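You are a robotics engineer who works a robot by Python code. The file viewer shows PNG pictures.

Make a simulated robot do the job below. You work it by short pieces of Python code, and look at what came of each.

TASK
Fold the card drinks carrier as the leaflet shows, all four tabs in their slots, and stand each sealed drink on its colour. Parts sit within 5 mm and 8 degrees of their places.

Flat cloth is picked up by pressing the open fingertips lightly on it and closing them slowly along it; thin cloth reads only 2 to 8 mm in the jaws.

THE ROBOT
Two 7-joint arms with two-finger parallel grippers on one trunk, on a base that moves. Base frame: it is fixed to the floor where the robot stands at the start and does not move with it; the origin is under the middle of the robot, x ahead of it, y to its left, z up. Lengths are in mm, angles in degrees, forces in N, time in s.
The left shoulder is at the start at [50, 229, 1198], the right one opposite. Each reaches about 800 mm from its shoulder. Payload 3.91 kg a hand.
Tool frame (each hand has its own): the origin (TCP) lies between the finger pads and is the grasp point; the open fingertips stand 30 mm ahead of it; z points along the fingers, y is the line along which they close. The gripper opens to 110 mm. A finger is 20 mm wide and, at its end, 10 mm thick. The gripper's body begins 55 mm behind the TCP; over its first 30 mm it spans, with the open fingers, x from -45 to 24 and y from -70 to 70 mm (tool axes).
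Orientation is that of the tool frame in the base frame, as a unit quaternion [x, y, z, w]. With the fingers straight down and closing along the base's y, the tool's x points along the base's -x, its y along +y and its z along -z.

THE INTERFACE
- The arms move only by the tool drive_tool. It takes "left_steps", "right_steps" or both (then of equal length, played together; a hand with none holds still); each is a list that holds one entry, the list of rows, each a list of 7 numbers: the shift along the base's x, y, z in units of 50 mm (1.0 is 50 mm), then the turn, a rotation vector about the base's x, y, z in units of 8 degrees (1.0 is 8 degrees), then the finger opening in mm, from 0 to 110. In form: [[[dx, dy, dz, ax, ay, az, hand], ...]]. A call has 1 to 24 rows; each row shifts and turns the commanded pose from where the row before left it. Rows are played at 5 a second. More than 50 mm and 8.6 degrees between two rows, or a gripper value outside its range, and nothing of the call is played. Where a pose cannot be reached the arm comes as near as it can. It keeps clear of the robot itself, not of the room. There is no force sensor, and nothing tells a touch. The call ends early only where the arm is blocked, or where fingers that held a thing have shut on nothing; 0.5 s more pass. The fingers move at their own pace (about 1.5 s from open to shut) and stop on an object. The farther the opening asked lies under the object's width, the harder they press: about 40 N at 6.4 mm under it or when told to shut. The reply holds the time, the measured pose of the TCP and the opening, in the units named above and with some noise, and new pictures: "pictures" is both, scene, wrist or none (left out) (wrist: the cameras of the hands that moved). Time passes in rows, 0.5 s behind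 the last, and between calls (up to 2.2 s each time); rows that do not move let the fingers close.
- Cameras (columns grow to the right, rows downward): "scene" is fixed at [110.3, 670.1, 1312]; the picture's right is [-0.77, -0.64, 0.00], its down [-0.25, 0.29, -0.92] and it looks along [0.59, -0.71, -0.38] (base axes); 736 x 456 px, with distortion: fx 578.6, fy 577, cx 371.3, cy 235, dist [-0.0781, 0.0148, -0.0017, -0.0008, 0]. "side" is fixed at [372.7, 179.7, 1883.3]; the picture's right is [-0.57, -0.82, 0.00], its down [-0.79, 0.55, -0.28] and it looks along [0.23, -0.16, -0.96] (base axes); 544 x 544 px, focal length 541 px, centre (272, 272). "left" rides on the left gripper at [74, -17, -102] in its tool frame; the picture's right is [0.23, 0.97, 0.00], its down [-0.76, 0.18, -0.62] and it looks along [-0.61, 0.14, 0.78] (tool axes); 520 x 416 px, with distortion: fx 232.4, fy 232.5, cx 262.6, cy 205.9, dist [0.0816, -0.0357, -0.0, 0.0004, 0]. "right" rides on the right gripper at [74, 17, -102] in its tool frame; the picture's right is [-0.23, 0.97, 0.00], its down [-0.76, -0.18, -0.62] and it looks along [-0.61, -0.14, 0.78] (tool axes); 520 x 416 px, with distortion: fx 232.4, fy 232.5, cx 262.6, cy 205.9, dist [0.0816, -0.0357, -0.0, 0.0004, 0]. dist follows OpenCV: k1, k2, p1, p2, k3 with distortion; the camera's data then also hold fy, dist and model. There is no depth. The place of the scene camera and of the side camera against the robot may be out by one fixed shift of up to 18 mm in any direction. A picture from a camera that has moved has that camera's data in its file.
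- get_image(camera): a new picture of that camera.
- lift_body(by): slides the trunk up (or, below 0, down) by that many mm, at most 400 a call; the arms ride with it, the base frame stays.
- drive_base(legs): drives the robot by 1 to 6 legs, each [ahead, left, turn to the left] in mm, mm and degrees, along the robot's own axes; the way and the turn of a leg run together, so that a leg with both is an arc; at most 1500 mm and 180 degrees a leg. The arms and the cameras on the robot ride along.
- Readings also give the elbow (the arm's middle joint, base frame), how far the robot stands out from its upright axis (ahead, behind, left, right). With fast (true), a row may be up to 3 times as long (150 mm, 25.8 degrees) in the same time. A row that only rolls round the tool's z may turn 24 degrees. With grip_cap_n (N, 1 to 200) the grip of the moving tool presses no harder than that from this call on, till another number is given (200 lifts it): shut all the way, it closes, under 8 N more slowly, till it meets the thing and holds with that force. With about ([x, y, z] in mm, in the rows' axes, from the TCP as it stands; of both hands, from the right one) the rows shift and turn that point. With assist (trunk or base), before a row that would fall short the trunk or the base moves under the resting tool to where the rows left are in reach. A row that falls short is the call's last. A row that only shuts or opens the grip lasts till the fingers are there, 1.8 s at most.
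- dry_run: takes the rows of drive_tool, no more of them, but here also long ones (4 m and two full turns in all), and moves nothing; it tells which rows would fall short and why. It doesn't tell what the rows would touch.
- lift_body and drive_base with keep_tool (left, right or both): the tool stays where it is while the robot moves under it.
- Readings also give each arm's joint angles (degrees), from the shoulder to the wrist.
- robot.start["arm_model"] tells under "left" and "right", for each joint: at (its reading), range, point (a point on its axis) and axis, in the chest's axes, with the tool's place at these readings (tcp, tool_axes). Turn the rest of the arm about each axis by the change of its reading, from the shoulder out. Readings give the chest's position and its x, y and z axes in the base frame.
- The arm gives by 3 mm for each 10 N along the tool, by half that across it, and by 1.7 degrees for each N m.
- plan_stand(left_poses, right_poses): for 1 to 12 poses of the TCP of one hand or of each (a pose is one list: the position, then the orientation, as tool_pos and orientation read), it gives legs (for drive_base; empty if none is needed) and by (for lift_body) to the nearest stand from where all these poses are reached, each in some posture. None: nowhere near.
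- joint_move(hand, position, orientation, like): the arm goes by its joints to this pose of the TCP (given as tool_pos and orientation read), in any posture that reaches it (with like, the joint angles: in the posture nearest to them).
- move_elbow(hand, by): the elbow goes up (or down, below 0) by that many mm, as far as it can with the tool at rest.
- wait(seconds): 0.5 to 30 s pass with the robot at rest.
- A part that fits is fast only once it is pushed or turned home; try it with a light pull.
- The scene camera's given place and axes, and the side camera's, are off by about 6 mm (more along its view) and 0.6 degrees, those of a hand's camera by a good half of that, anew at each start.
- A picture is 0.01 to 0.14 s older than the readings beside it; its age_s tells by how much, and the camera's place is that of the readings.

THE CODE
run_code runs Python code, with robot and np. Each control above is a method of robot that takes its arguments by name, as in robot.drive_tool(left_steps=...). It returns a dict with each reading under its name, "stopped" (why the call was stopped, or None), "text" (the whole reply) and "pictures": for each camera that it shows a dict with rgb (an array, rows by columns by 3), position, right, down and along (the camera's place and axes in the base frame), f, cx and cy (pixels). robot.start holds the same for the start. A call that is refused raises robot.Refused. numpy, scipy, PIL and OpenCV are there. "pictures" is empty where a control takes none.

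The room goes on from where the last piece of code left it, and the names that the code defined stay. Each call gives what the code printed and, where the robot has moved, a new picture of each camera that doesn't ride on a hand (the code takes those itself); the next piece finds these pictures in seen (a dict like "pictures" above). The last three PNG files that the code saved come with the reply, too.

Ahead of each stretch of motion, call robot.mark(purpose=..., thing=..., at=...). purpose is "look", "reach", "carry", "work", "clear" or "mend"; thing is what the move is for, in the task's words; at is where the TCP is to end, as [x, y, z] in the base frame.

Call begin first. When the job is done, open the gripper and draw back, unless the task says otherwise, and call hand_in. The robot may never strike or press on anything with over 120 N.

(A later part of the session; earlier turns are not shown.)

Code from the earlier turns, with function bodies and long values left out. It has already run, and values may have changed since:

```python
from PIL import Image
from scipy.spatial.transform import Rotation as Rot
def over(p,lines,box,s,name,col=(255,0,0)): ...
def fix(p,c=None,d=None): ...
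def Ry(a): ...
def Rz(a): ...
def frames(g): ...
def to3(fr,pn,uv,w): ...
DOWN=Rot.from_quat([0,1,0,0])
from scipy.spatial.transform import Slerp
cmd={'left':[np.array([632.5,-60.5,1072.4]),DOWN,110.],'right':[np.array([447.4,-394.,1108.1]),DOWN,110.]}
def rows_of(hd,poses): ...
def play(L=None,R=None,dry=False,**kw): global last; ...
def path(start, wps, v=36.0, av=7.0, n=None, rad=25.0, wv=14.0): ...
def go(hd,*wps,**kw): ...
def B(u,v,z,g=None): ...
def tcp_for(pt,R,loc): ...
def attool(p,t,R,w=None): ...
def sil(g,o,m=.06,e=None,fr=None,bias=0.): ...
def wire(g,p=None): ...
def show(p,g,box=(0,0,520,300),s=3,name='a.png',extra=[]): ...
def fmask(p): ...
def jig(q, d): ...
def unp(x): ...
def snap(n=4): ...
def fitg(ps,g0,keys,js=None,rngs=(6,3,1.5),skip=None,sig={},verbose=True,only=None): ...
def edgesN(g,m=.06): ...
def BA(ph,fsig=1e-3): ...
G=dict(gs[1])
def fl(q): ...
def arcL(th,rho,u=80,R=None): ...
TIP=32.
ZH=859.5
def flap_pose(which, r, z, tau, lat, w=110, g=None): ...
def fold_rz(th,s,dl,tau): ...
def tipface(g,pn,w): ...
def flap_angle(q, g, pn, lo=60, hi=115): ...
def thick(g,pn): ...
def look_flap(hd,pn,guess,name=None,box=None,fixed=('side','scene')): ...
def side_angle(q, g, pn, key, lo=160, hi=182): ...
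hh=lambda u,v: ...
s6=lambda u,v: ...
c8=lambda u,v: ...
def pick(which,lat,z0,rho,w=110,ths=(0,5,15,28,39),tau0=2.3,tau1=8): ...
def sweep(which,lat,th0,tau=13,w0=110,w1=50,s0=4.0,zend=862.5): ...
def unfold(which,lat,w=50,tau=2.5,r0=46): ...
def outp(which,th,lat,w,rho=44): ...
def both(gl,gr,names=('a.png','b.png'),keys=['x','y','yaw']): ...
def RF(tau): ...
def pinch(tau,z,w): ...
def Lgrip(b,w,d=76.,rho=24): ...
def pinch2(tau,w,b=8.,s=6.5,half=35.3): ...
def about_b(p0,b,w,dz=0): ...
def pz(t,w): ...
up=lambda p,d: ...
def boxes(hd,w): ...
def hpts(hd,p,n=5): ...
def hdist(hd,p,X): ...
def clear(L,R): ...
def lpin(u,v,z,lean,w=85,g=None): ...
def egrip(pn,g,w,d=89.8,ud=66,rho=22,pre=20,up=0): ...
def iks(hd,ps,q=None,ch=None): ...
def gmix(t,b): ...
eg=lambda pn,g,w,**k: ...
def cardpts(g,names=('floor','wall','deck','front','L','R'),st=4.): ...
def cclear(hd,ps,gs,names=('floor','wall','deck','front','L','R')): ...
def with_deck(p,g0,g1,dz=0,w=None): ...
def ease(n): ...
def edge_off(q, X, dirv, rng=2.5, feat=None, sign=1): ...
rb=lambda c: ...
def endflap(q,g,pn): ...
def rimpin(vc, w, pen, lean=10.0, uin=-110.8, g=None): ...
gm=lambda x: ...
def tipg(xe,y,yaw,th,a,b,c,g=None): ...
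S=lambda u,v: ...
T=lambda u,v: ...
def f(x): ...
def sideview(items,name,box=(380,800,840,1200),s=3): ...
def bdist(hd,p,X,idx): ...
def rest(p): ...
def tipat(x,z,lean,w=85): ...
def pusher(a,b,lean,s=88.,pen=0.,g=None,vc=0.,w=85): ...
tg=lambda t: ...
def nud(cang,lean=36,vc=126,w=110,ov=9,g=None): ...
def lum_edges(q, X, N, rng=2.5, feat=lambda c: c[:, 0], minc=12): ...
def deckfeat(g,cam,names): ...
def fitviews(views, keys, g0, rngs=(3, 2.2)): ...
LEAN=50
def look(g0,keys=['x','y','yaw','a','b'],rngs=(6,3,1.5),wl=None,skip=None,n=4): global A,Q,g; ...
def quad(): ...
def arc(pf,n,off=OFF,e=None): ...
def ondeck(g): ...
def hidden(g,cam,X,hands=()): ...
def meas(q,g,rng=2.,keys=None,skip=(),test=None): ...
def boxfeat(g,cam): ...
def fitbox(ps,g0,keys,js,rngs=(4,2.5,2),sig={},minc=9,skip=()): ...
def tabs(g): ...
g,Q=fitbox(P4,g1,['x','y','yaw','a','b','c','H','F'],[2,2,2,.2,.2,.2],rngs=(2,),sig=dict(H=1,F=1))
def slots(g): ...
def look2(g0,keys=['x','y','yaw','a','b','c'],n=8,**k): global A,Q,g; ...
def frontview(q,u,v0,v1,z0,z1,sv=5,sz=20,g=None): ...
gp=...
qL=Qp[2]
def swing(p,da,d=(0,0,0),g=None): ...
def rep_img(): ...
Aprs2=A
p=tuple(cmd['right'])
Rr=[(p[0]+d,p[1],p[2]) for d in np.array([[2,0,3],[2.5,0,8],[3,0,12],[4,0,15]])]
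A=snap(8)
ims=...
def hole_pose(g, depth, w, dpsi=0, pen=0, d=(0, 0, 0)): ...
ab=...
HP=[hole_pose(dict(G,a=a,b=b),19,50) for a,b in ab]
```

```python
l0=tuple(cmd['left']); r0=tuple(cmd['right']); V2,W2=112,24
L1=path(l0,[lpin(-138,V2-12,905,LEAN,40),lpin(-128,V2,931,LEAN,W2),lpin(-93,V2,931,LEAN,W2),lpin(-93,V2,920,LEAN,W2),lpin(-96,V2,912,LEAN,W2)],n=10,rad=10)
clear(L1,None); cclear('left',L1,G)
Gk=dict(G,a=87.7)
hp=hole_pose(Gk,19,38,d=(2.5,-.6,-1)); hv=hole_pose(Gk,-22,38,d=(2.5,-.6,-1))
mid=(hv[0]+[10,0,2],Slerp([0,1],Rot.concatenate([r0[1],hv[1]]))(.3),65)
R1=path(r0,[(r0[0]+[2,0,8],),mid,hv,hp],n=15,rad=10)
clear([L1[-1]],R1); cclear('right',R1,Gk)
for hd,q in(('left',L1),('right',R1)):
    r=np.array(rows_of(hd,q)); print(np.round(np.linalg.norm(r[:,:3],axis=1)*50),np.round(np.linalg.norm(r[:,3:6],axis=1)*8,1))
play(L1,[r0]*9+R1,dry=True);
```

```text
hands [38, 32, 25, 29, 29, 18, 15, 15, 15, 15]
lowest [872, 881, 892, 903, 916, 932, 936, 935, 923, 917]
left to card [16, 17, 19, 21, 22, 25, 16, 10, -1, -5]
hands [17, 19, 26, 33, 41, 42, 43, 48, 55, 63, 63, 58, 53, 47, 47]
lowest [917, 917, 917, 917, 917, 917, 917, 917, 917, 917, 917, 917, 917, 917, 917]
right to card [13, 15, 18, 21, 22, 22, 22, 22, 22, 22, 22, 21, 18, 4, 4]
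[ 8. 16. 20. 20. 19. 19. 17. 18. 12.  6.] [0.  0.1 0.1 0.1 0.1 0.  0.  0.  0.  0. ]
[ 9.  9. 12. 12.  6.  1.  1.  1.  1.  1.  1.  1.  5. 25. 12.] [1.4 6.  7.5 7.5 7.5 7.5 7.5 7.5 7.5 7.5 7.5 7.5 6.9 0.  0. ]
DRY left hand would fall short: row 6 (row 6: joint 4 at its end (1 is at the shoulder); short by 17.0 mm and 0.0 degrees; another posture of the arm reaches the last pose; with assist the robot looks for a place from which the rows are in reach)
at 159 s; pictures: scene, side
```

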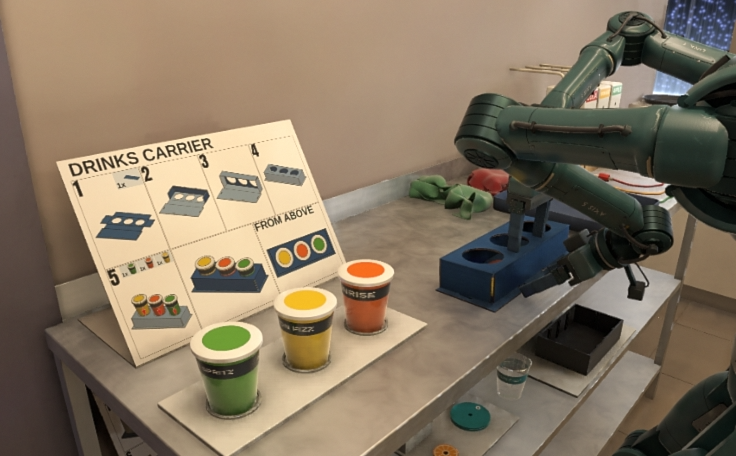

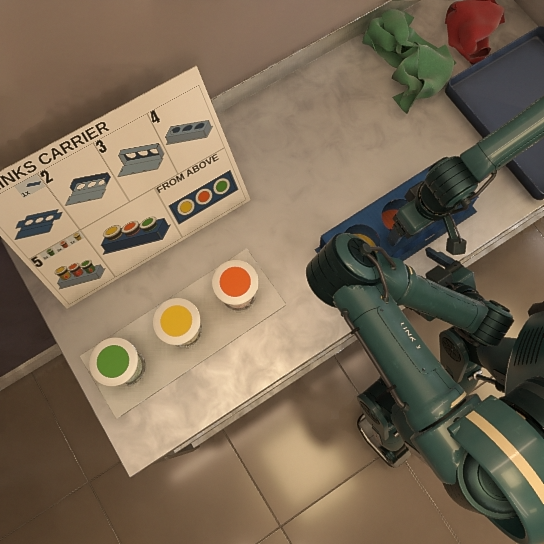

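```python
for LE2,V2 in((38,114),(32,118)):
    L1=path(l0,[lpin(-136,V2-30,900,44,45),lpin(-126,V2,930,LE2,W2),lpin(-93,V2,930,LE2,W2),lpin(-93,V2,920,LE2,W2),lpin(-96,V2,912,LE2,W2)],n=10,rad=10)
    clear(L1,None); cclear('left',L1,G); clear([L1[-1]],R1); play(L1,[r0]*9+R1,dry=True); iks('left',L1[3::3])
```

```text
hands [35, 25, 13, 14, 5, 13, 17, 14, 13, 16]
lowest [875, 888, 905, 922, 941, 961, 967, 966, 955, 949]
left to card [15, 16, 18, 18, 16, 21, 15, 10, -1, -4]
hands [14, 3, 6, 13, 19, 21, 21, 25, 33, 42, 52, 47, 41, 37, 37]
lowest [949, 949, 949, 949, 949, 949, 949, 949, 949, 949, 949, 949, 949, 949, 949]
DRY every row is in reach
left [ 454. -170.  930.] [  96.   12. -128.  140. -148.   95.  -42.] 0.0 elbow [ 486.   37. 1213.]
left [ 480. -140.  961.] [ 112.   20. -131.  141. -137.   76.  -47.] 3.5 elbow [ 460.   78. 1293.]
left [ 497. -140.  943.] [ 110.   20. -133.  138. -140.   74.  -48.] 0.0 elbow [ 464.   80. 1282.]
hands [35, 24, 14, 14, 4, 14, 21, 7, 6, 8]
lowest [875, 890, 907, 926, 948, 969, 983, 982, 971, 965]
left to card [15, 16, 18, 18, 15, 18, 17, 10, -1, -5]
hands [10, 7, -4, 2, 8, 12, 13, 14, 20, 30, 39, 38, 39, 37, 37]
lowest [965, 965, 965, 965, 965, 965, 965, 965, 965, 965, 965, 965, 965, 965, 965]
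DRY every row is in reach
left [ 455. -164.  933.] [  97.   14. -128.  141. -147.   93.  -42.] 0.0 elbow [ 484.   46. 1218.]
left [ 478. -136.  962.] [ 106.   28. -123.  141. -131.   77.  -59.] 0.0 elbow [ 452.  121. 1263.]
left [ 500. -137.  944.] [ 104.   28. -125.  136. -134.   74.  -62.] 0.0 elbow [ 454.  121. 1253.]
at 159 s; pictures: scene, side
```

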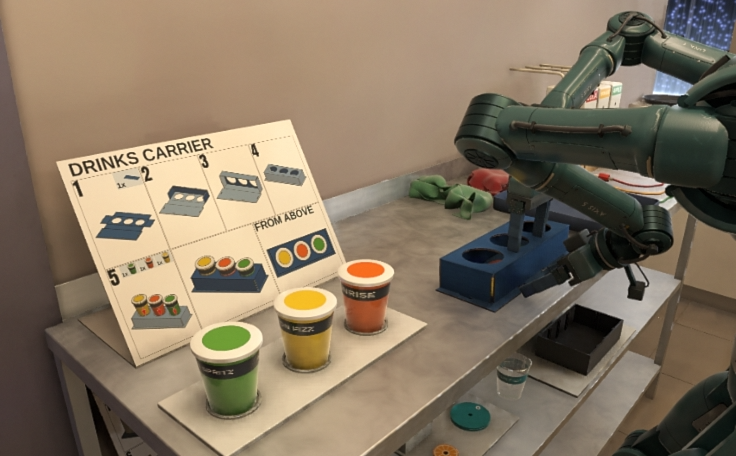

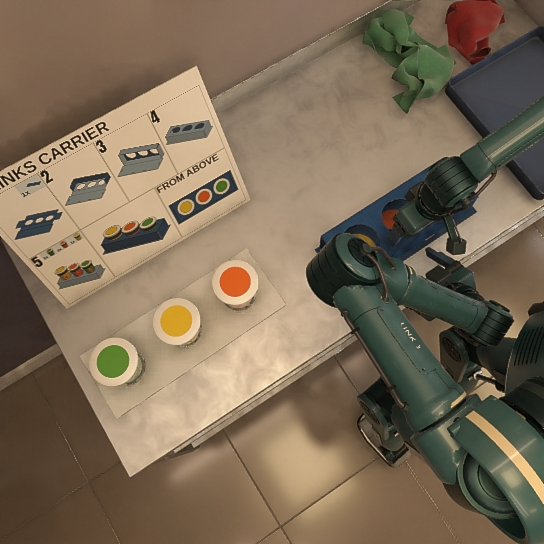

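```python
LE2,V2,W2=24,168,70
L1=path(l0,[lpin(-136,V2-50,890,43,85),lpin(-138,V2,930,30,W2),lpin(-94,V2,930,LE2,W2),lpin(-94,V2,920,LE2,W2),lpin(-97,V2,912,LE2,W2)],n=12,rad=10)
mid=(hv[0]+[0,0,-4],Slerp([0,1],Rot.concatenate([r0[1],hv[1]]))(.5),55); hv=hole_pose(Gk,-12,38,d=(2.5,-.6,-1))
R1=path(r0,[(r0[0]+[2,0,8],),mid,hv,hp],n=15,rad=10)
clear(L1,None); cclear('left',L1,G); clear([L1[-1]],R1); cclear('right',R1,Gk); r=play(L1,[r0]*12+R1,dry=True)
r2=play(L1,None,dry=True)
hc=min([hdist('left',l,hpts('right',r0)).min() for l in L1]+[hdist('left',L1[-1],hpts('right',q)).min() for q in R1]); X=cardpts(G)
if 'every row' in r['text'] and 'every row' in r2['text'] and hc>14 and min(hdist('left',l,X).min() for l in L1[:9])>6:
    robot.mark(purpose='reach',thing='deck of the drinks carrier',at=L1[-1][0].tolist())
    play(L1,None)
    look2(dict(G,a=87.6),['x','y','yaw','a','b','c'],skip=('slot','front_tab','R_tab','L_tab'),rngs=(3,2))
    Image.fromarray(gm(np.hstack([show(Q[2],g,(0,40,400,300),2.2,None),show(Q[3],g,(60,0,460,260),2.2,None)]))).save('p2.png')
```

```text
hands [37, 30, 26, 26, 34, 40, 56, 63, 57, 53, 53, 53]
lowest [873, 882, 893, 905, 918, 942, 966, 987, 995, 1001, 991, 984]
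left to card [15, 16, 16, 17, 18, 18, 21, 25, 16, 10, 0, -5]
hands [53, 51, 45, 34, 24, 17, 22, 26, 26, 32, 41, 49, 56, 53, 52]
lowest [984, 984, 984, 984, 984, 984, 984, 984, 984, 984, 984, 984, 984, 984, 981]
right to card [12, 13, 14, 14, 15, 16, 17, 16, 15, 14, 13, 12, 12, 4, 4]
DRY left hand would fall short: row 4, 5 (row 4: joint 4 at its end (1 is at the shoulder); short by 40.0 mm and 8.0 degrees; another posture of the arm reaches the last pose; with assist the robot looks for a place from which the rows are in reach)
DRY left hand would fall short: row 6, 7, 8 (row 6: joint 4 at its end (1 is at the shoulder); short by 18.0 mm and 3.0 degrees; another posture of the arm reaches the last pose; with assist the robot looks for a place from which the rows are in reach)
at 159 s; pictures: scene, side
```

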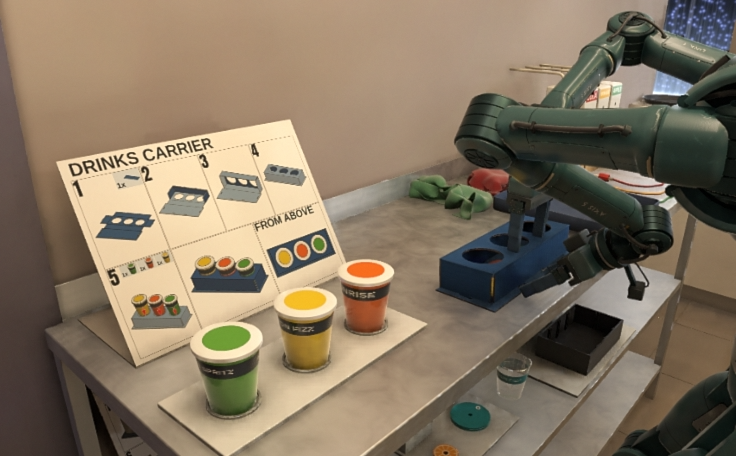

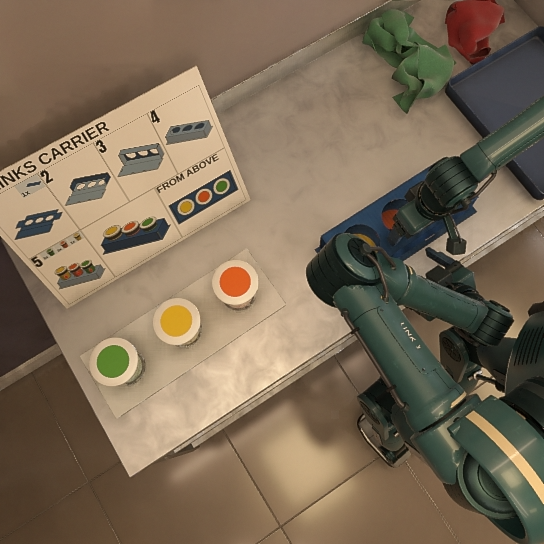

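```python
LE2,V2,W2=14,190,100
L1=path(l0,[lpin(-136,115,876,37,100),lpin(-140,V2-10,905,22,100),lpin(-138,V2,931,LE2,W2),lpin(-94,V2,930,LE2,W2),lpin(-94,V2,920,LE2,W2),lpin(-97,V2,911.5,LE2,W2)],n=13,rad=10)
clear(L1,None); cclear('left',L1,G); clear([L1[-1]],R1); r2=play(L1,None,dry=True)
hc=min([hdist('left',l,hpts('right',r0)).min() for l in L1]+[hdist('left',L1[-1],hpts('right',q)).min() for q in R1])
if 'every row' in r2['text'] and hc>14 and min(hdist('left',l,X).min() for l in L1[:10])>6:
    robot.mark(purpose='reach',thing='deck of the drinks carrier',at=L1[-1][0].tolist())
    play(L1,None)
    look2(dict(G,a=87.6),['x','y','yaw','a','b','c'],skip=('slot','front_tab','R_tab','L_tab'),rngs=(3,2))
    Image.fromarray(gm(np.hstack([show(Q[2],g,(0,40,400,300),2.2,None),show(Q[3],g,(60,0,460,260),2.2,None)]))).save('p2.png')
```

```text
hands [36, 26, 19, 17, 34, 51, 61, 69, 72, 67, 65, 65, 65]
lowest [874, 885, 899, 913, 931, 951, 971, 988, 1005, 1005, 1005, 999, 992]
left to card [14, 15, 15, 15, 16, 17, 18, 18, 21, 16, 11, 0, -6]
hands [66, 65, 66, 56, 46, 38, 31, 29, 31, 35, 37, 40, 47, 51, 49]
lowest [992, 992, 992, 992, 992, 992, 992, 992, 992, 992, 992, 992, 992, 992, 981]
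DRY every row is in reach
left cmd [510.24 -64.64 944.97] err [-1.94  1.54  3.43] fk err [-0.04  0.87  7.39] rot [-0.33 -0.13 -0.41] w 99.1 q [ 108.5   47.2 -124.4  129.9 -108.9   64.   -94.7]
right cmd [ 521.88 -255.29  951.4 ] err [-2.88  0.39  1.1 ] fk err [-2.2  -0.09  4.07] rot [-0.21 -0.06 -0.31] w 85.3 q [ 107.1   12.7 -118.2  105.7  -81.3   62.9  -91.5]
t 162.1 chest [128.8, -240.8, 1194.0] [-414.0, 89.0]
left cam rep - cmd [-0.17 -0.08  4.26]
right cam rep - cmd [-1.19 -0.45  1.55]
{'x': (604.01, 0.09), 'y': (-256.28, 0.22), 'yaw': (-0.86, 0.05), 'a': (87.86, 0.11), 'b': (92.37, 0.15), 'c': (88.17, 0.13)} [ 0.6  -1.15 -0.32 -0.11 -0.38  0.13  0.42 -0.63 -0.01 -0.01  0.02  0.04]
si:fl_near 6 -0.07 | si:fl_L 3 0.05 | si:wall_L 7 -0.32 | si:hole0 2 -0.30 | si:disc0 2 -0.13 | si:hole1 3 -0.10 | si:disc1 6 -0.11 | si:back 18 -0.08 | sc:fl_near 30 -0.01 | sc:fl_L 9 0.14 | sc:wall_L 8 -0.47 | sc:front_tipL 8 -0.11 | sc:fl_R 2 -0.24 | sc:front_R 1 -0.15 | sc:front_tipR 4 -0.02 | sc:front_tipM 6 -0.01 | sc:back 5 -0.06 | le:fl_near 13 -0.02 | le:fl_L 12 -0.07 | le:wall_L 6 0.64 | le:front_tipL 10 0.04 | le:front_tipM 2 0.08 | le:hole1 2 0.05 | le:disc1 2 0.03 | le:back 2 -0.01 | ri:fl_near 30 0.03 | ri:fl_L 2 0.08 | ri:front_L 3 -0.04 | ri:front_tipL 4 0.05 | ri:fl_R 1 -0.04 | ri:front_R 6 -0.23 | ri:front_tipR 2 -0.07 | ri:front_tipM 5 0.02 | ri:disc-1 1 0.09 | ri:hole0 11 -0.11 | ri:disc0 12 -0.09 | ri:hole1 4 0.09 | ri:disc1 5 0.06
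front tab: behind slot by 0.06, above floor -3.06; end tab: behind by 2.12, above floor -2.77, v -149.62
at 162 s; pictures: scene, side, p2.png
```

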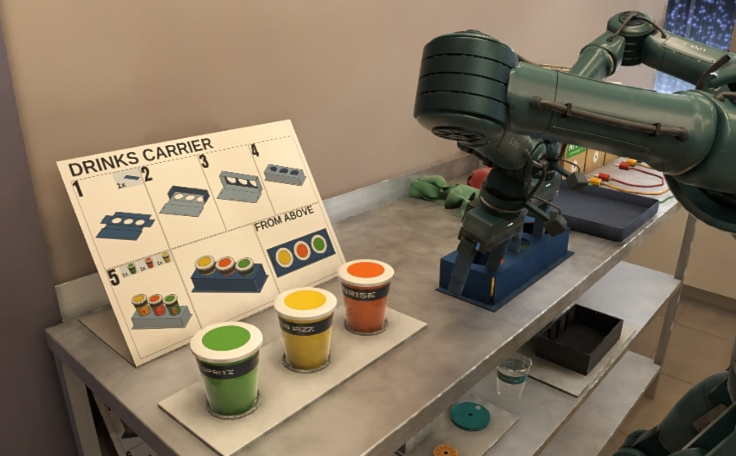

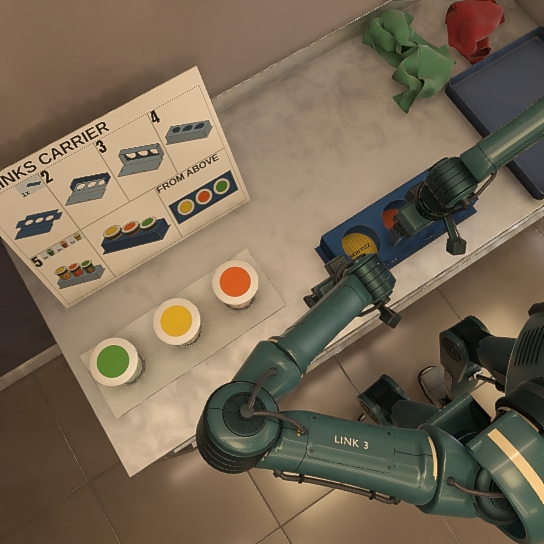

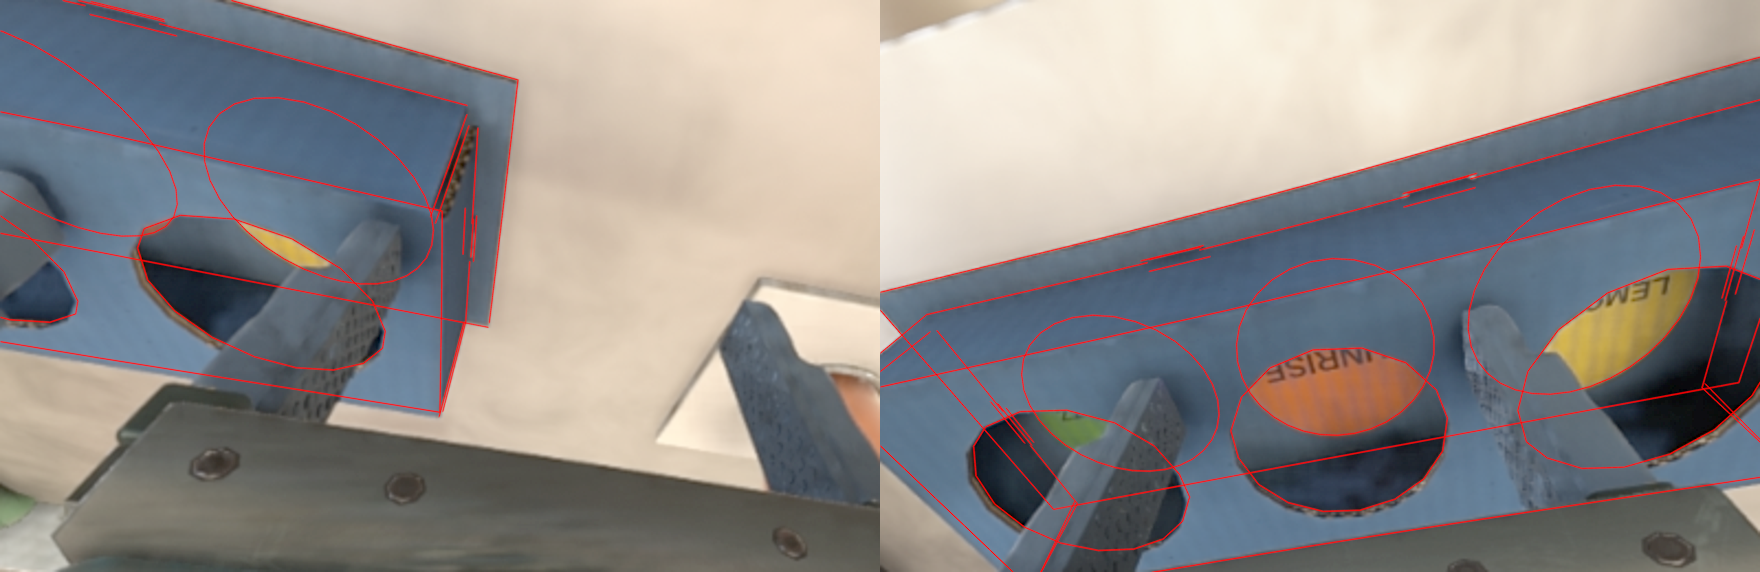

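```python
im1=np.hstack([over(Q[2],[],(185,80,245,190),8,None),over(Q[2],slots(g)+thick(g,'L'),(185,80,245,190),8,None)])
G.update({k:g[k] for k in('x','y','yaw','a','b','c')}); Gk=dict(G); DR=np.array([2.3,-.3,-1.3])
hp=hole_pose(Gk,20,38,d=DR); hv=hole_pose(Gk,-12,38,d=DR); r0=tuple(cmd['right'])
mid=(hv[0]+[0,0,2],Slerp([0,1],Rot.concatenate([r0[1],hv[1]]))(.5),55)
R1=path(r0,[(r0[0]+[2,0,6],),mid,hv,hp],n=14,rad=10); clear(None,R1); cclear('right',R1,Gk)
r=np.array(rows_of('right',R1)); print(np.round(np.linalg.norm(r[:,3:6],axis=1)*8,1))
robot.mark(purpose='reach',thing='middle hole of the drinks carrier',at=R1[-1][0].tolist())
play(None,R1)
look2(dict(G),['x','y','yaw'],skip=('slot','front_tab','R_tab','L_tab'),rngs=(4,2))
Image.fromarray(gm(np.hstack([im1,show(Q[3],g,(100,0,420,293.4),3,None)[:880]]) if False else np.hstack([im1[:870],show(Q[3],g,(100,0,420,290),3,None)]))).save('p2.png')
```

```text
hands [66, 65, 66, 53, 43, 34, 28, 31, 35, 36, 40, 47, 51, 49]
lowest [992, 992, 992, 992, 992, 992, 992, 992, 992, 992, 992, 992, 992, 980]
right to card [11, 11, 11, 11, 12, 12, 12, 12, 12, 12, 11, 12, 4, 4]
[2.  6.4 8.  8.  8.  8.  8.  8.  8.  8.  8.  8.  1.6 0. ]
left cmd [510.24 -64.64 944.97] err [-1.94  1.84  2.93] fk err [0.01 1.42 5.99] rot [-0.8  -0.13 -0.36] w 99.1 q [ 109.    47.2 -125.3  129.8 -108.8   63.   -94.7]
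right cmd [ 555.38 -255.81  925.45] err [-3.08 -0.59 -0.05] fk err [-1.4  -0.09  3.72] rot [-0.16  0.07 -0.27] w 38.8 q [ 108.     7.7 -126.5   95.9  -72.7   56.1  -12. ]
t 165.6 chest [129.5, -240.5, 1195.5] [-414.0, 89.0]
left cam rep - cmd [-0.37  1.92  2.06]
right cam rep - cmd [-0.28 -1.53  1.28]
{'x': (604.04, 0.07), 'y': (-256.18, 0.2), 'yaw': (-0.83, 0.05)} [ 0.76 -0.96 -0.46 -0.2  -0.15  0.08  2.94  0.8  -0.03 -0.38  0.02  0.2 ]
si:fl_near 15 -0.07 | si:fl_L 3 0.06 | si:wall_L 7 -0.34 | si:fl_R 1 -0.47 | si:front_R 5 -0.27 | si:front_tipR 1 0.10 | si:hole0 2 -0.27 | si:hole1 4 -0.21 | si:disc1 4 -0.16 | si:back 8 -0.04 | sc:fl_near 30 0.00 | sc:fl_L 9 0.10 | sc:wall_L 8 -0.49 | sc:front_tipL 11 -0.08 | sc:fl_R 1 -0.21 | sc:front_R 1 -0.22 | sc:front_tipR 12 0.03 | sc:front_tipM 10 -0.02 | sc:disc-1 3 0.16 | sc:back 5 -0.06 | le:fl_near 13 -0.00 | le:fl_L 12 -0.04 | le:wall_L 6 0.61 | le:front_tipL 11 0.03 | le:front_tipM 3 -0.01 | le:hole1 2 0.05 | le:disc1 1 -0.05 | le:back 2 -0.08 | ri:disc-1 3 0.01 | ri:hole0 4 -0.88 | ri:disc0 6 0.09 | ri:hole1 5 0.18 | ri:disc1 4 -0.02 | ri:back 7 -0.07
front tab: behind slot by 0.06, above floor -3.06; end tab: behind by 2.12, above floor -2.77, v -149.62
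at 166 s; pictures: scene, side, p2.png
```

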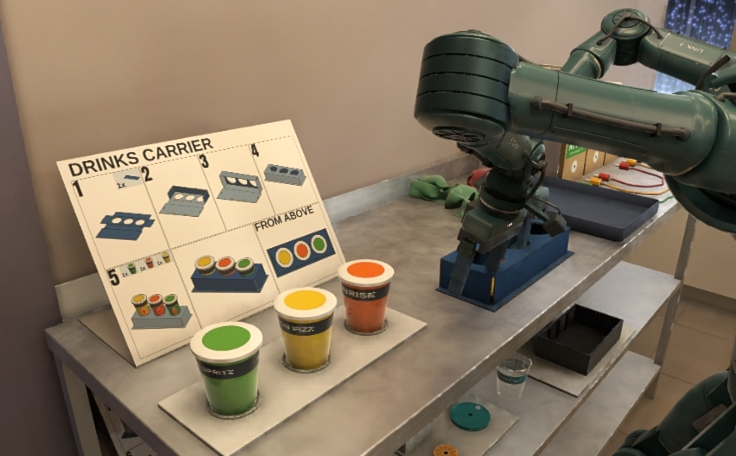

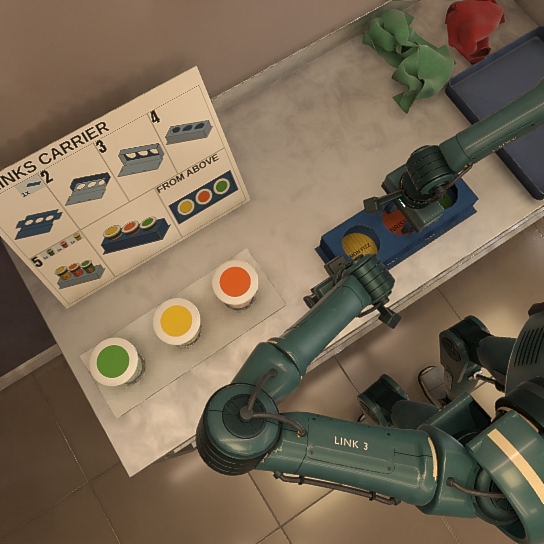

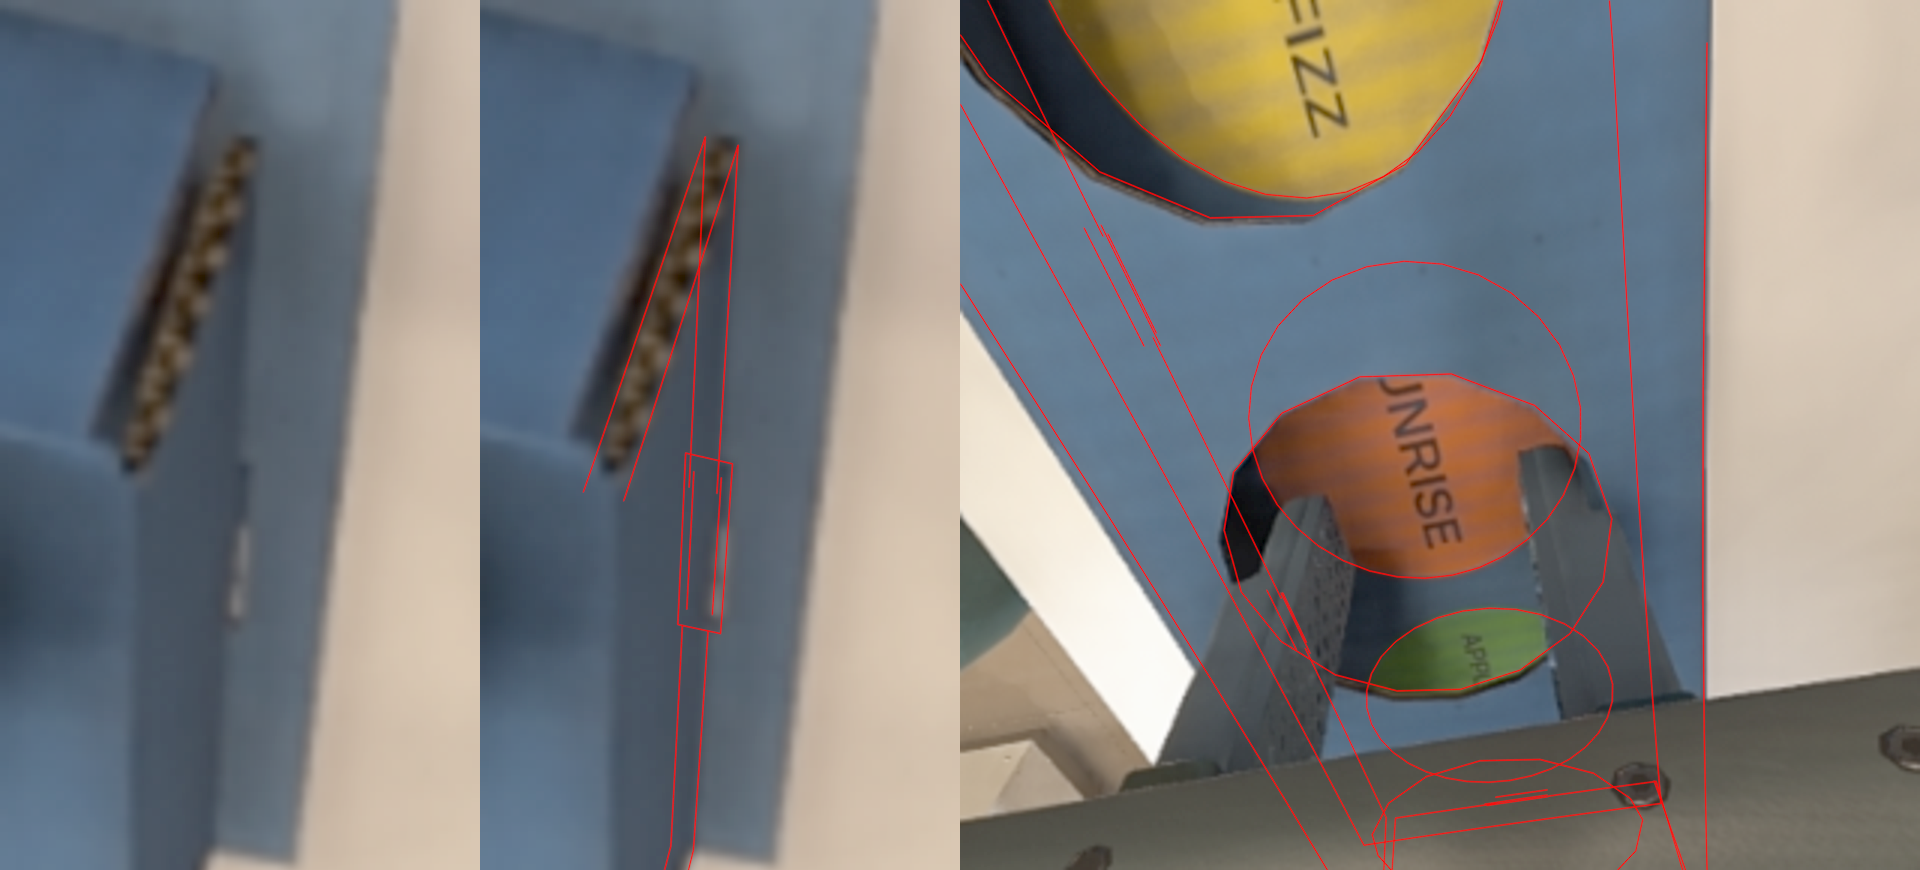

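```python
p=tuple(cmd['right']); p=(p[0]+[-1.8,0,0],p[1],38)
robot.mark(purpose='reach',thing='deck of the drinks carrier',at=p[0].tolist())
play(None,[(p[0],p[1],45),(p[0],p[1],64),(p[0],p[1],64)])
look2(dict(G),['x','y','yaw','a','b','c'],skip=('slot','front_tab','R_tab','L_tab'),rngs=(3,2))
Image.fromarray(gm(np.hstack([over(Q[2],[],(0,0,300,290),3,None),show(Q[3],g,(100,0,420,290),3,None)]))).save('p2.png')
```

```text
left cmd [510.24 -64.64 944.97] err [-2.04  1.74  2.93] fk err [-0.32  0.85  6.05] rot [-0.8  -0.13 -0.36] w 99.1 q [ 109.    47.2 -125.3  129.9 -108.9   62.9  -94.7]
right cmd [ 553.58 -255.81  925.45] err [-0.88 -0.79 -0.35] fk err [-0.68 -0.27  2.83] rot [-0.16  0.07 -0.27] w 53.5 q [ 108.     7.7 -126.6   96.2  -73.    55.9  -11.6]
t 171.0 chest [129.5, -240.7, 1195.6] [-414.0, 89.0]
left cam rep - cmd [-0.47  1.92  2.06]
right cam rep - cmd [-0.48 -0.93 -0.92]
{'x': (604.88, 0.08), 'y': (-255.98, 0.22), 'yaw': (-0.58, 0.04), 'a': (88.26, 0.17), 'b': (91.55, 0.23), 'c': (88.52, 0.17)} [ 0.98 -1.26  0.16 -0.03  0.06  0.1   0.91  0.72 -0.38 -0.44  0.01  0.06]
si:fl_near 15 -0.04 | si:fl_L 3 0.05 | si:wall_L 7 -0.34 | si:fl_R 1 -0.25 | si:front_R 5 -0.42 | si:front_tipR 3 -0.05 | si:hole0 2 -0.39 | si:disc0 1 0.14 | si:hole1 4 -0.32 | si:disc1 4 -0.11 | si:back 8 0.04 | sc:fl_near 30 -0.01 | sc:fl_L 9 0.11 | sc:wall_L 8 -0.43 | sc:front_tipL 11 0.00 | sc:fl_R 1 -0.08 | sc:front_R 1 -0.24 | sc:front_tipR 12 0.11 | sc:front_tipM 10 0.04 | sc:disc-1 3 0.81 | sc:back 5 0.05 | le:fl_near 13 0.01 | le:fl_L 12 -0.06 | le:wall_L 6 0.61 | le:front_tipL 12 -0.03 | le:front_tipM 3 0.01 | le:hole1 3 -0.08 | le:disc1 2 0.06 | le:back 1 0.08 | ri:disc-1 4 -0.04 | ri:hole0 10 -0.26 | ri:disc0 8 0.09 | ri:hole1 6 -0.03 | ri:disc1 4 0.07 | ri:back 6 -0.02
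front tab: behind slot by -0.36, above floor -2.28; end tab: behind by 1.35, above floor -2.38, v -149.62
at 178 s; pictures: scene, side, p2.png
```

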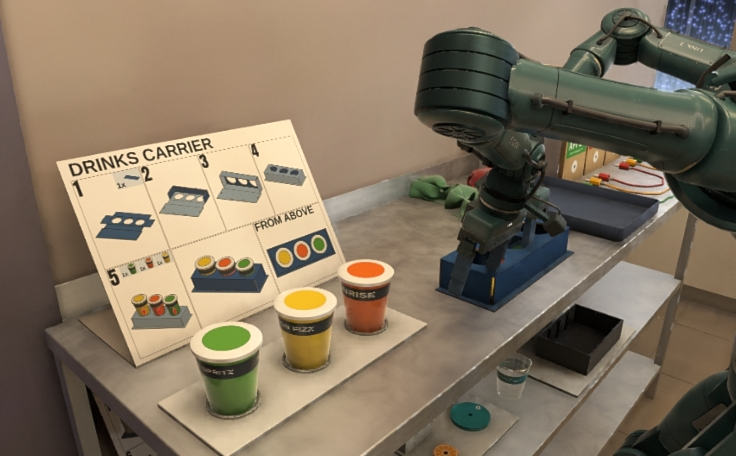

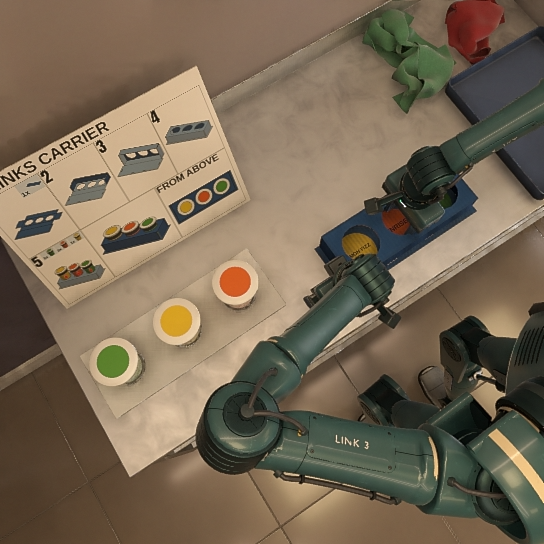

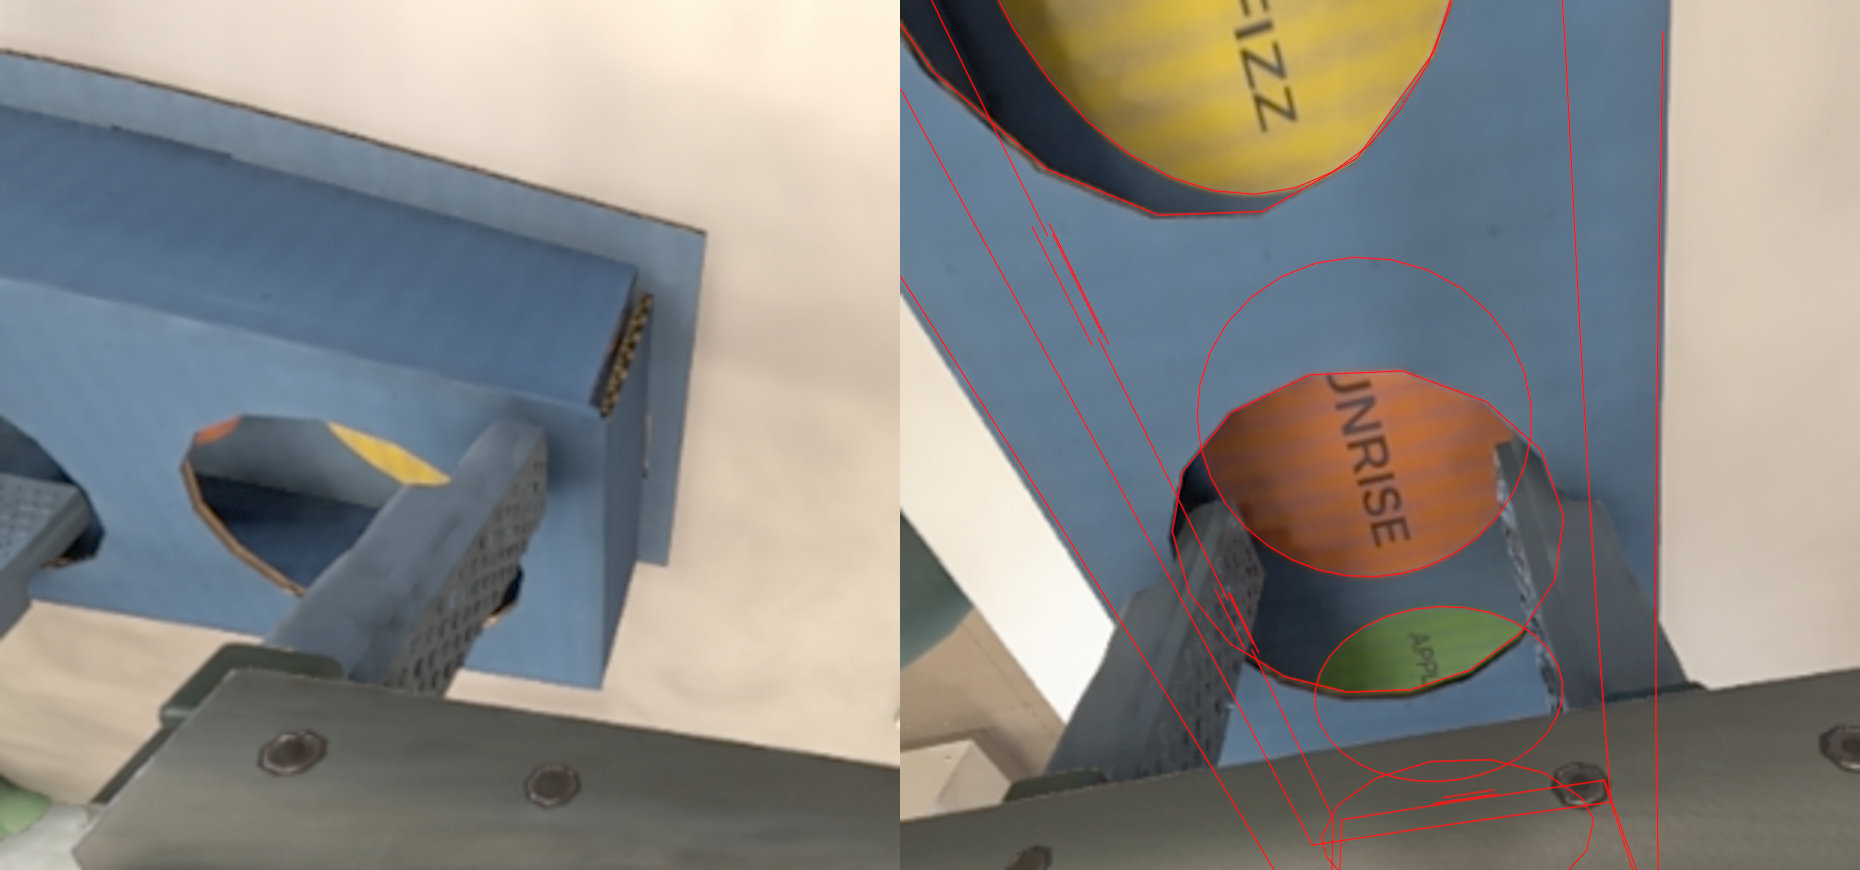

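```python
G.update({k:g[k] for k in('x','y','yaw','a','b','c')}); Gg=dict(G); GRIP=tuple(cmd['right'])
def held(a,b,pen=0.,d=(0,0,0),g=None,vert=0.):
    gg=dict(g or G,a=a,b=b); p=with_deck(GRIP,Gg,gg); return (p[0]-frames(gg)['wall'][1].apply([pen,0,0])+np.array(d,float)-[0,0,vert],p[1],p[2])
l0=tuple(cmd['left'])
Rr=[held(88.3,91.3,3),held(88.3,90.5,5),held(88.3,90,6),held(90,88,6),held(91.3,86.8,6),held(91.3,86.8,6),held(91,88.7,9),held(90.8,89.4,12),held(90.8,89.4,12),held(90.8,89.4,12),held(90.8,88.5,8),held(90.8,86,5.5),held(90.8,84,5.5)]
Ll=[l0]+path(l0,[(l0[0]+[0,0,14],),lpin(-97,236,924,12,24)],n=7,rad=8)
clear(Ll,Rr); cclear('left',Ll,G)
robot.mark(purpose='work',thing='tabs of the drinks carrier',at=Rr[-1][0].tolist())
play(Ll,Rr)
look2(dict(G,a=90,b=86),['x','y','yaw','a','b','c'],n=2,skip=('slot','R_tab','L_tab'),rngs=(5,3,2))
Image.fromarray(gm(np.hstack([over(Q[2],[],(0,0,300,290),3,None),over(Q[1],[],(420,180,600,354),5,None)]))).save('p2.png')
```

```text
hands [47, 48, 49, 54, 62, 71, 76, 79, 79, 79, 80, 82, 83]
lowest [977, 975, 974, 974, 974, 974, 971, 967, 967, 967, 972, 974, 974]
left to card [-3, 1, 8, 10, 23, 43, 57, 63]
left cmd [513.39 -19.05 957.38] err [-1.59  0.05  2.02] fk err [-0.59 -0.19  6.52] rot [-0.03  0.18 -0.23] w 24.3 q [ 111.7   56.4 -125.4  129.1 -103.3   65.4 -106.9]
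right cmd [ 552.51 -255.8   924.55] err [-0.61  1.6   4.15] fk err [-0.22  0.55  8.79] rot [-0.03 -0.89 -0.35] w 53.5 q [ 106.4    8.6 -124.4   93.3  -68.5   59.6  -16.4]
t 181.1 chest [129.0, -240.3, 1193.6] [-414.0, 89.0]
left cam rep - cmd [-0.03 -1.04  1.23]
right cam rep - cmd [ 0.43 -0.35  5.85]
{'x': (601.98, 0.09), 'y': (-254.7, 0.2), 'yaw': (-0.63, 0.05), 'a': (86.31, 0.19), 'b': (91.19, 0.21), 'c': (86.57, 0.25)} [ 0.34  0.1  -0.39 -0.29  0.43  0.25  1.66 -0.29 -0.55 -0.48  0.14  0.15]
si:fl_near 20 -0.03 | si:fl_L 1 -0.05 | si:wall_L 7 -0.29 | si:fl_R 1 -0.44 | si:front_R 6 -0.27 | si:front_tipR 3 -0.31 | si:front_tabR 2 -0.53 | si:front_tipM 2 -0.50 | si:hole-1 1 1.23 | si:disc-1 1 0.18 | si:hole0 8 -0.17 | si:disc0 1 -0.01 | si:hole1 1 1.05 | si:back 8 0.09 | sc:fl_near 30 0.05 | sc:fl_L 12 0.06 | sc:wall_L 8 -0.32 | sc:front_tipL 3 0.11 | sc:front_tabL 4 -0.46 | sc:fl_R 1 -0.36 | sc:front_R 6 -0.12 | sc:front_tabR 4 -0.71 | sc:front_tipM 2 -0.23 | sc:disc-1 2 -0.40 | sc:disc0 6 0.32 | sc:back 2 0.02 | le:fl_near 10 -0.07 | le:fl_L 12 0.16 | le:wall_L 8 -0.12 | le:front_L 2 -0.07 | le:front_tipL 3 0.20 | le:disc0 5 0.02 | le:disc1 2 -0.16 | le:back 3 0.02 | ri:front_tipL 1 -0.09 | ri:disc-1 3 0.11 | ri:hole0 5 -0.49 | ri:disc0 13 0.07 | ri:hole1 4 0.02 | ri:disc1 5 0.09 | ri:back 6 -0.01
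front tab: behind slot by -2.58, above floor 2.18; end tab: behind by 1.01, above floor -0.27, v -149.62
at 183 s; pictures: scene, side, p2.png
```

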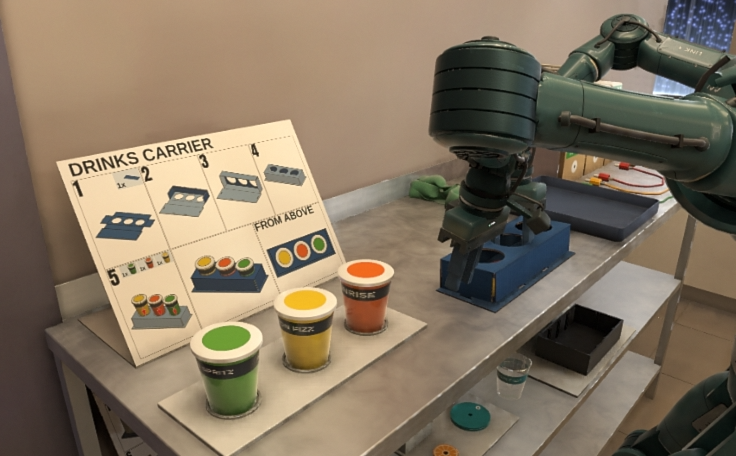

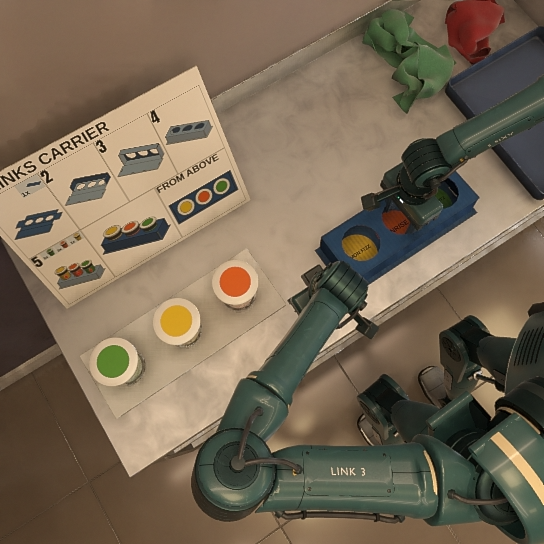

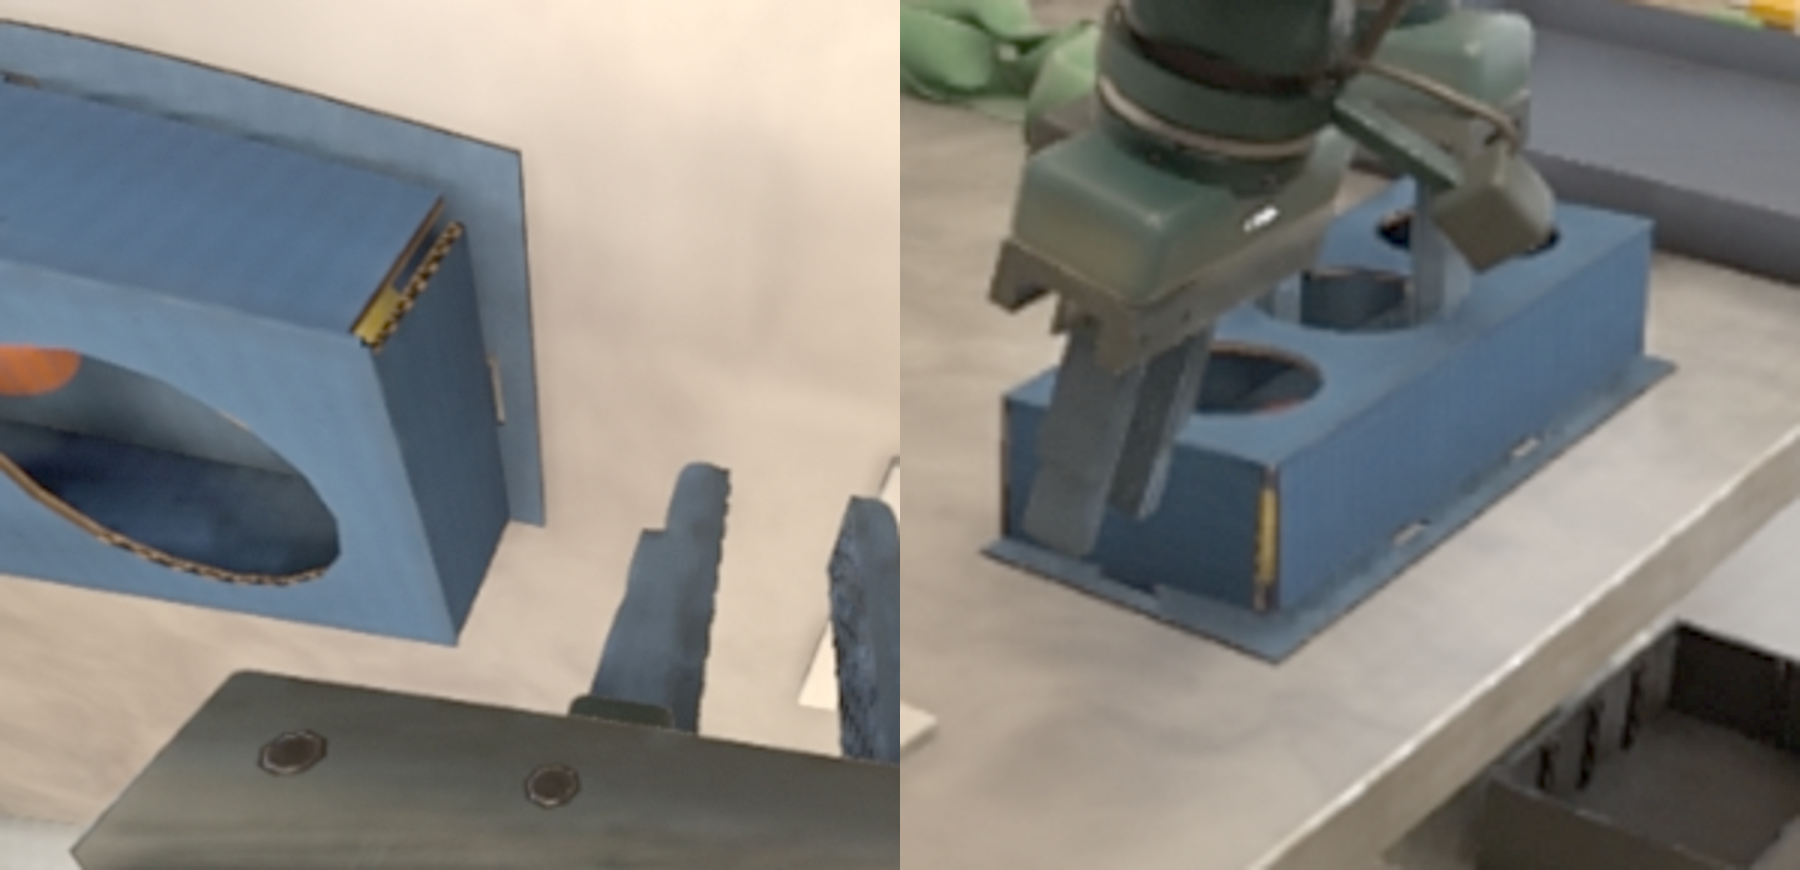

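```python
g,Q=fitbox([A[k] for k in('side','scene','left','right')],dict(g,a=85,b=92,c=88.3),['x','y','yaw','a','b','c'],[2,2,2,.2,.2,.2],rngs=(2,1.8),skip=('slot','R_tab','L_tab','front_tip','front_tab'),sig=dict(c=.5))
G.update({k:g[k] for k in('x','y','yaw')})
seq=[(70,92),(80,77),(90,60),(100,45),(110,30),(120,16),(130,3),(137,-6),(141,-10),(137,-2)]
for le,u in((54,-111),(58,-111),(61,-111)):
    pin=lpin(u,10,861,le,100); cclear('left',[pin]*len(seq),[dict(G,a=a,b=b) for a,b in seq],('front','deck','L')); clear([pin],[held(a,b) for a,b in seq])
    l0=tuple(cmd['left']); L2=path(l0,[lpin(-140,215,900,18,50),lpin(-150,120,876,34,100),lpin(-140,10,867,le,100),lpin(u,10,866,le,100),lpin(u,10,853,le,100)],n=14,rad=12)
    play(L2,None,dry=True); print('cam corner',[(p[0]+p[1].apply([[62,0,-90],[105,0,-90]]))[:,[0,2]].round(0).tolist() for p in L2[-1:]])
Image.fromarray(gm(np.hstack([show(Q[2],g,(0,0,300,290),3,None),show(Q[1],g,(420,180,600,354),5,None)]))).save('p2.png')
```

```text
{'x': (601.9, 0.09), 'y': (-254.7, 0.21), 'yaw': (-0.65, 0.05), 'a': (86.25, 0.16), 'b': (89.81, 0.33), 'c': (88.61, 0.57)} [ 0.14  0.21 -1.12 -0.37  0.06  0.15  1.55 -0.38 -0.16 -0.25  0.04  0.17]
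si:fl_near 20 -0.07 | si:fl_L 1 -0.03 | si:wall_L 7 -0.29 | si:fl_R 1 -0.44 | si:front_R 6 -0.18 | si:hole-1 1 0.93 | si:disc-1 1 0.20 | si:hole0 8 -0.42 | si:disc0 1 -0.06 | si:hole1 1 1.14 | si:back 8 0.06 | sc:fl_near 30 0.01 | sc:fl_L 12 0.06 | sc:wall_L 8 -0.32 | sc:fl_R 1 -0.36 | sc:front_R 6 -0.03 | sc:disc-1 1 -0.30 | sc:disc0 5 0.49 | sc:back 2 0.00 | le:fl_near 10 -0.04 | le:fl_L 12 0.18 | le:wall_L 8 -0.25 | le:front_L 4 -0.21 | le:disc0 5 -0.01 | le:hole1 1 0.11 | le:back 5 0.00 | ri:disc-1 3 0.03 | ri:hole0 6 0.03 | ri:disc0 13 0.01 | ri:hole1 4 0.01 | ri:disc1 5 -0.03 | ri:back 6 0.04
front tab: behind slot by -1.92, above floor 4.76; end tab: behind by -0.29, above floor 1.12, v -149.62
left to card [9, 12, 19, 22, 24, 18, 12, 9, 6, 8]
hands [55, 58, 62, 54, 47, 42, 37, 35, 33, 33]
lowest [855, 855, 855, 855, 855, 855, 855, 855, 855, 855]
DRY every row is in reach
cam corner [[[362.0, 883.0], [336.0, 848.0]]]
left to card [9, 14, 22, 26, 29, 21, 16, 14, 12, 11]
hands [56, 60, 65, 60, 54, 49, 44, 41, 39, 38]
lowest [845, 845, 845, 845, 845, 845, 845, 845, 845, 845]
DRY every row is in reach
cam corner [[[360.0, 874.0], [337.0, 837.0]]]
left to card [10, 16, 24, 28, 32, 24, 19, 16, 16, 15]
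hands [56, 61, 66, 65, 59, 54, 49, 46, 44, 43]
lowest [837, 837, 837, 837, 837, 837, 837, 837, 837, 837]
DRY every row is in reach
cam corner [[[359.0, 867.0], [338.0, 829.0]]]
at 185 s; pictures: scene, side, p2.png
```

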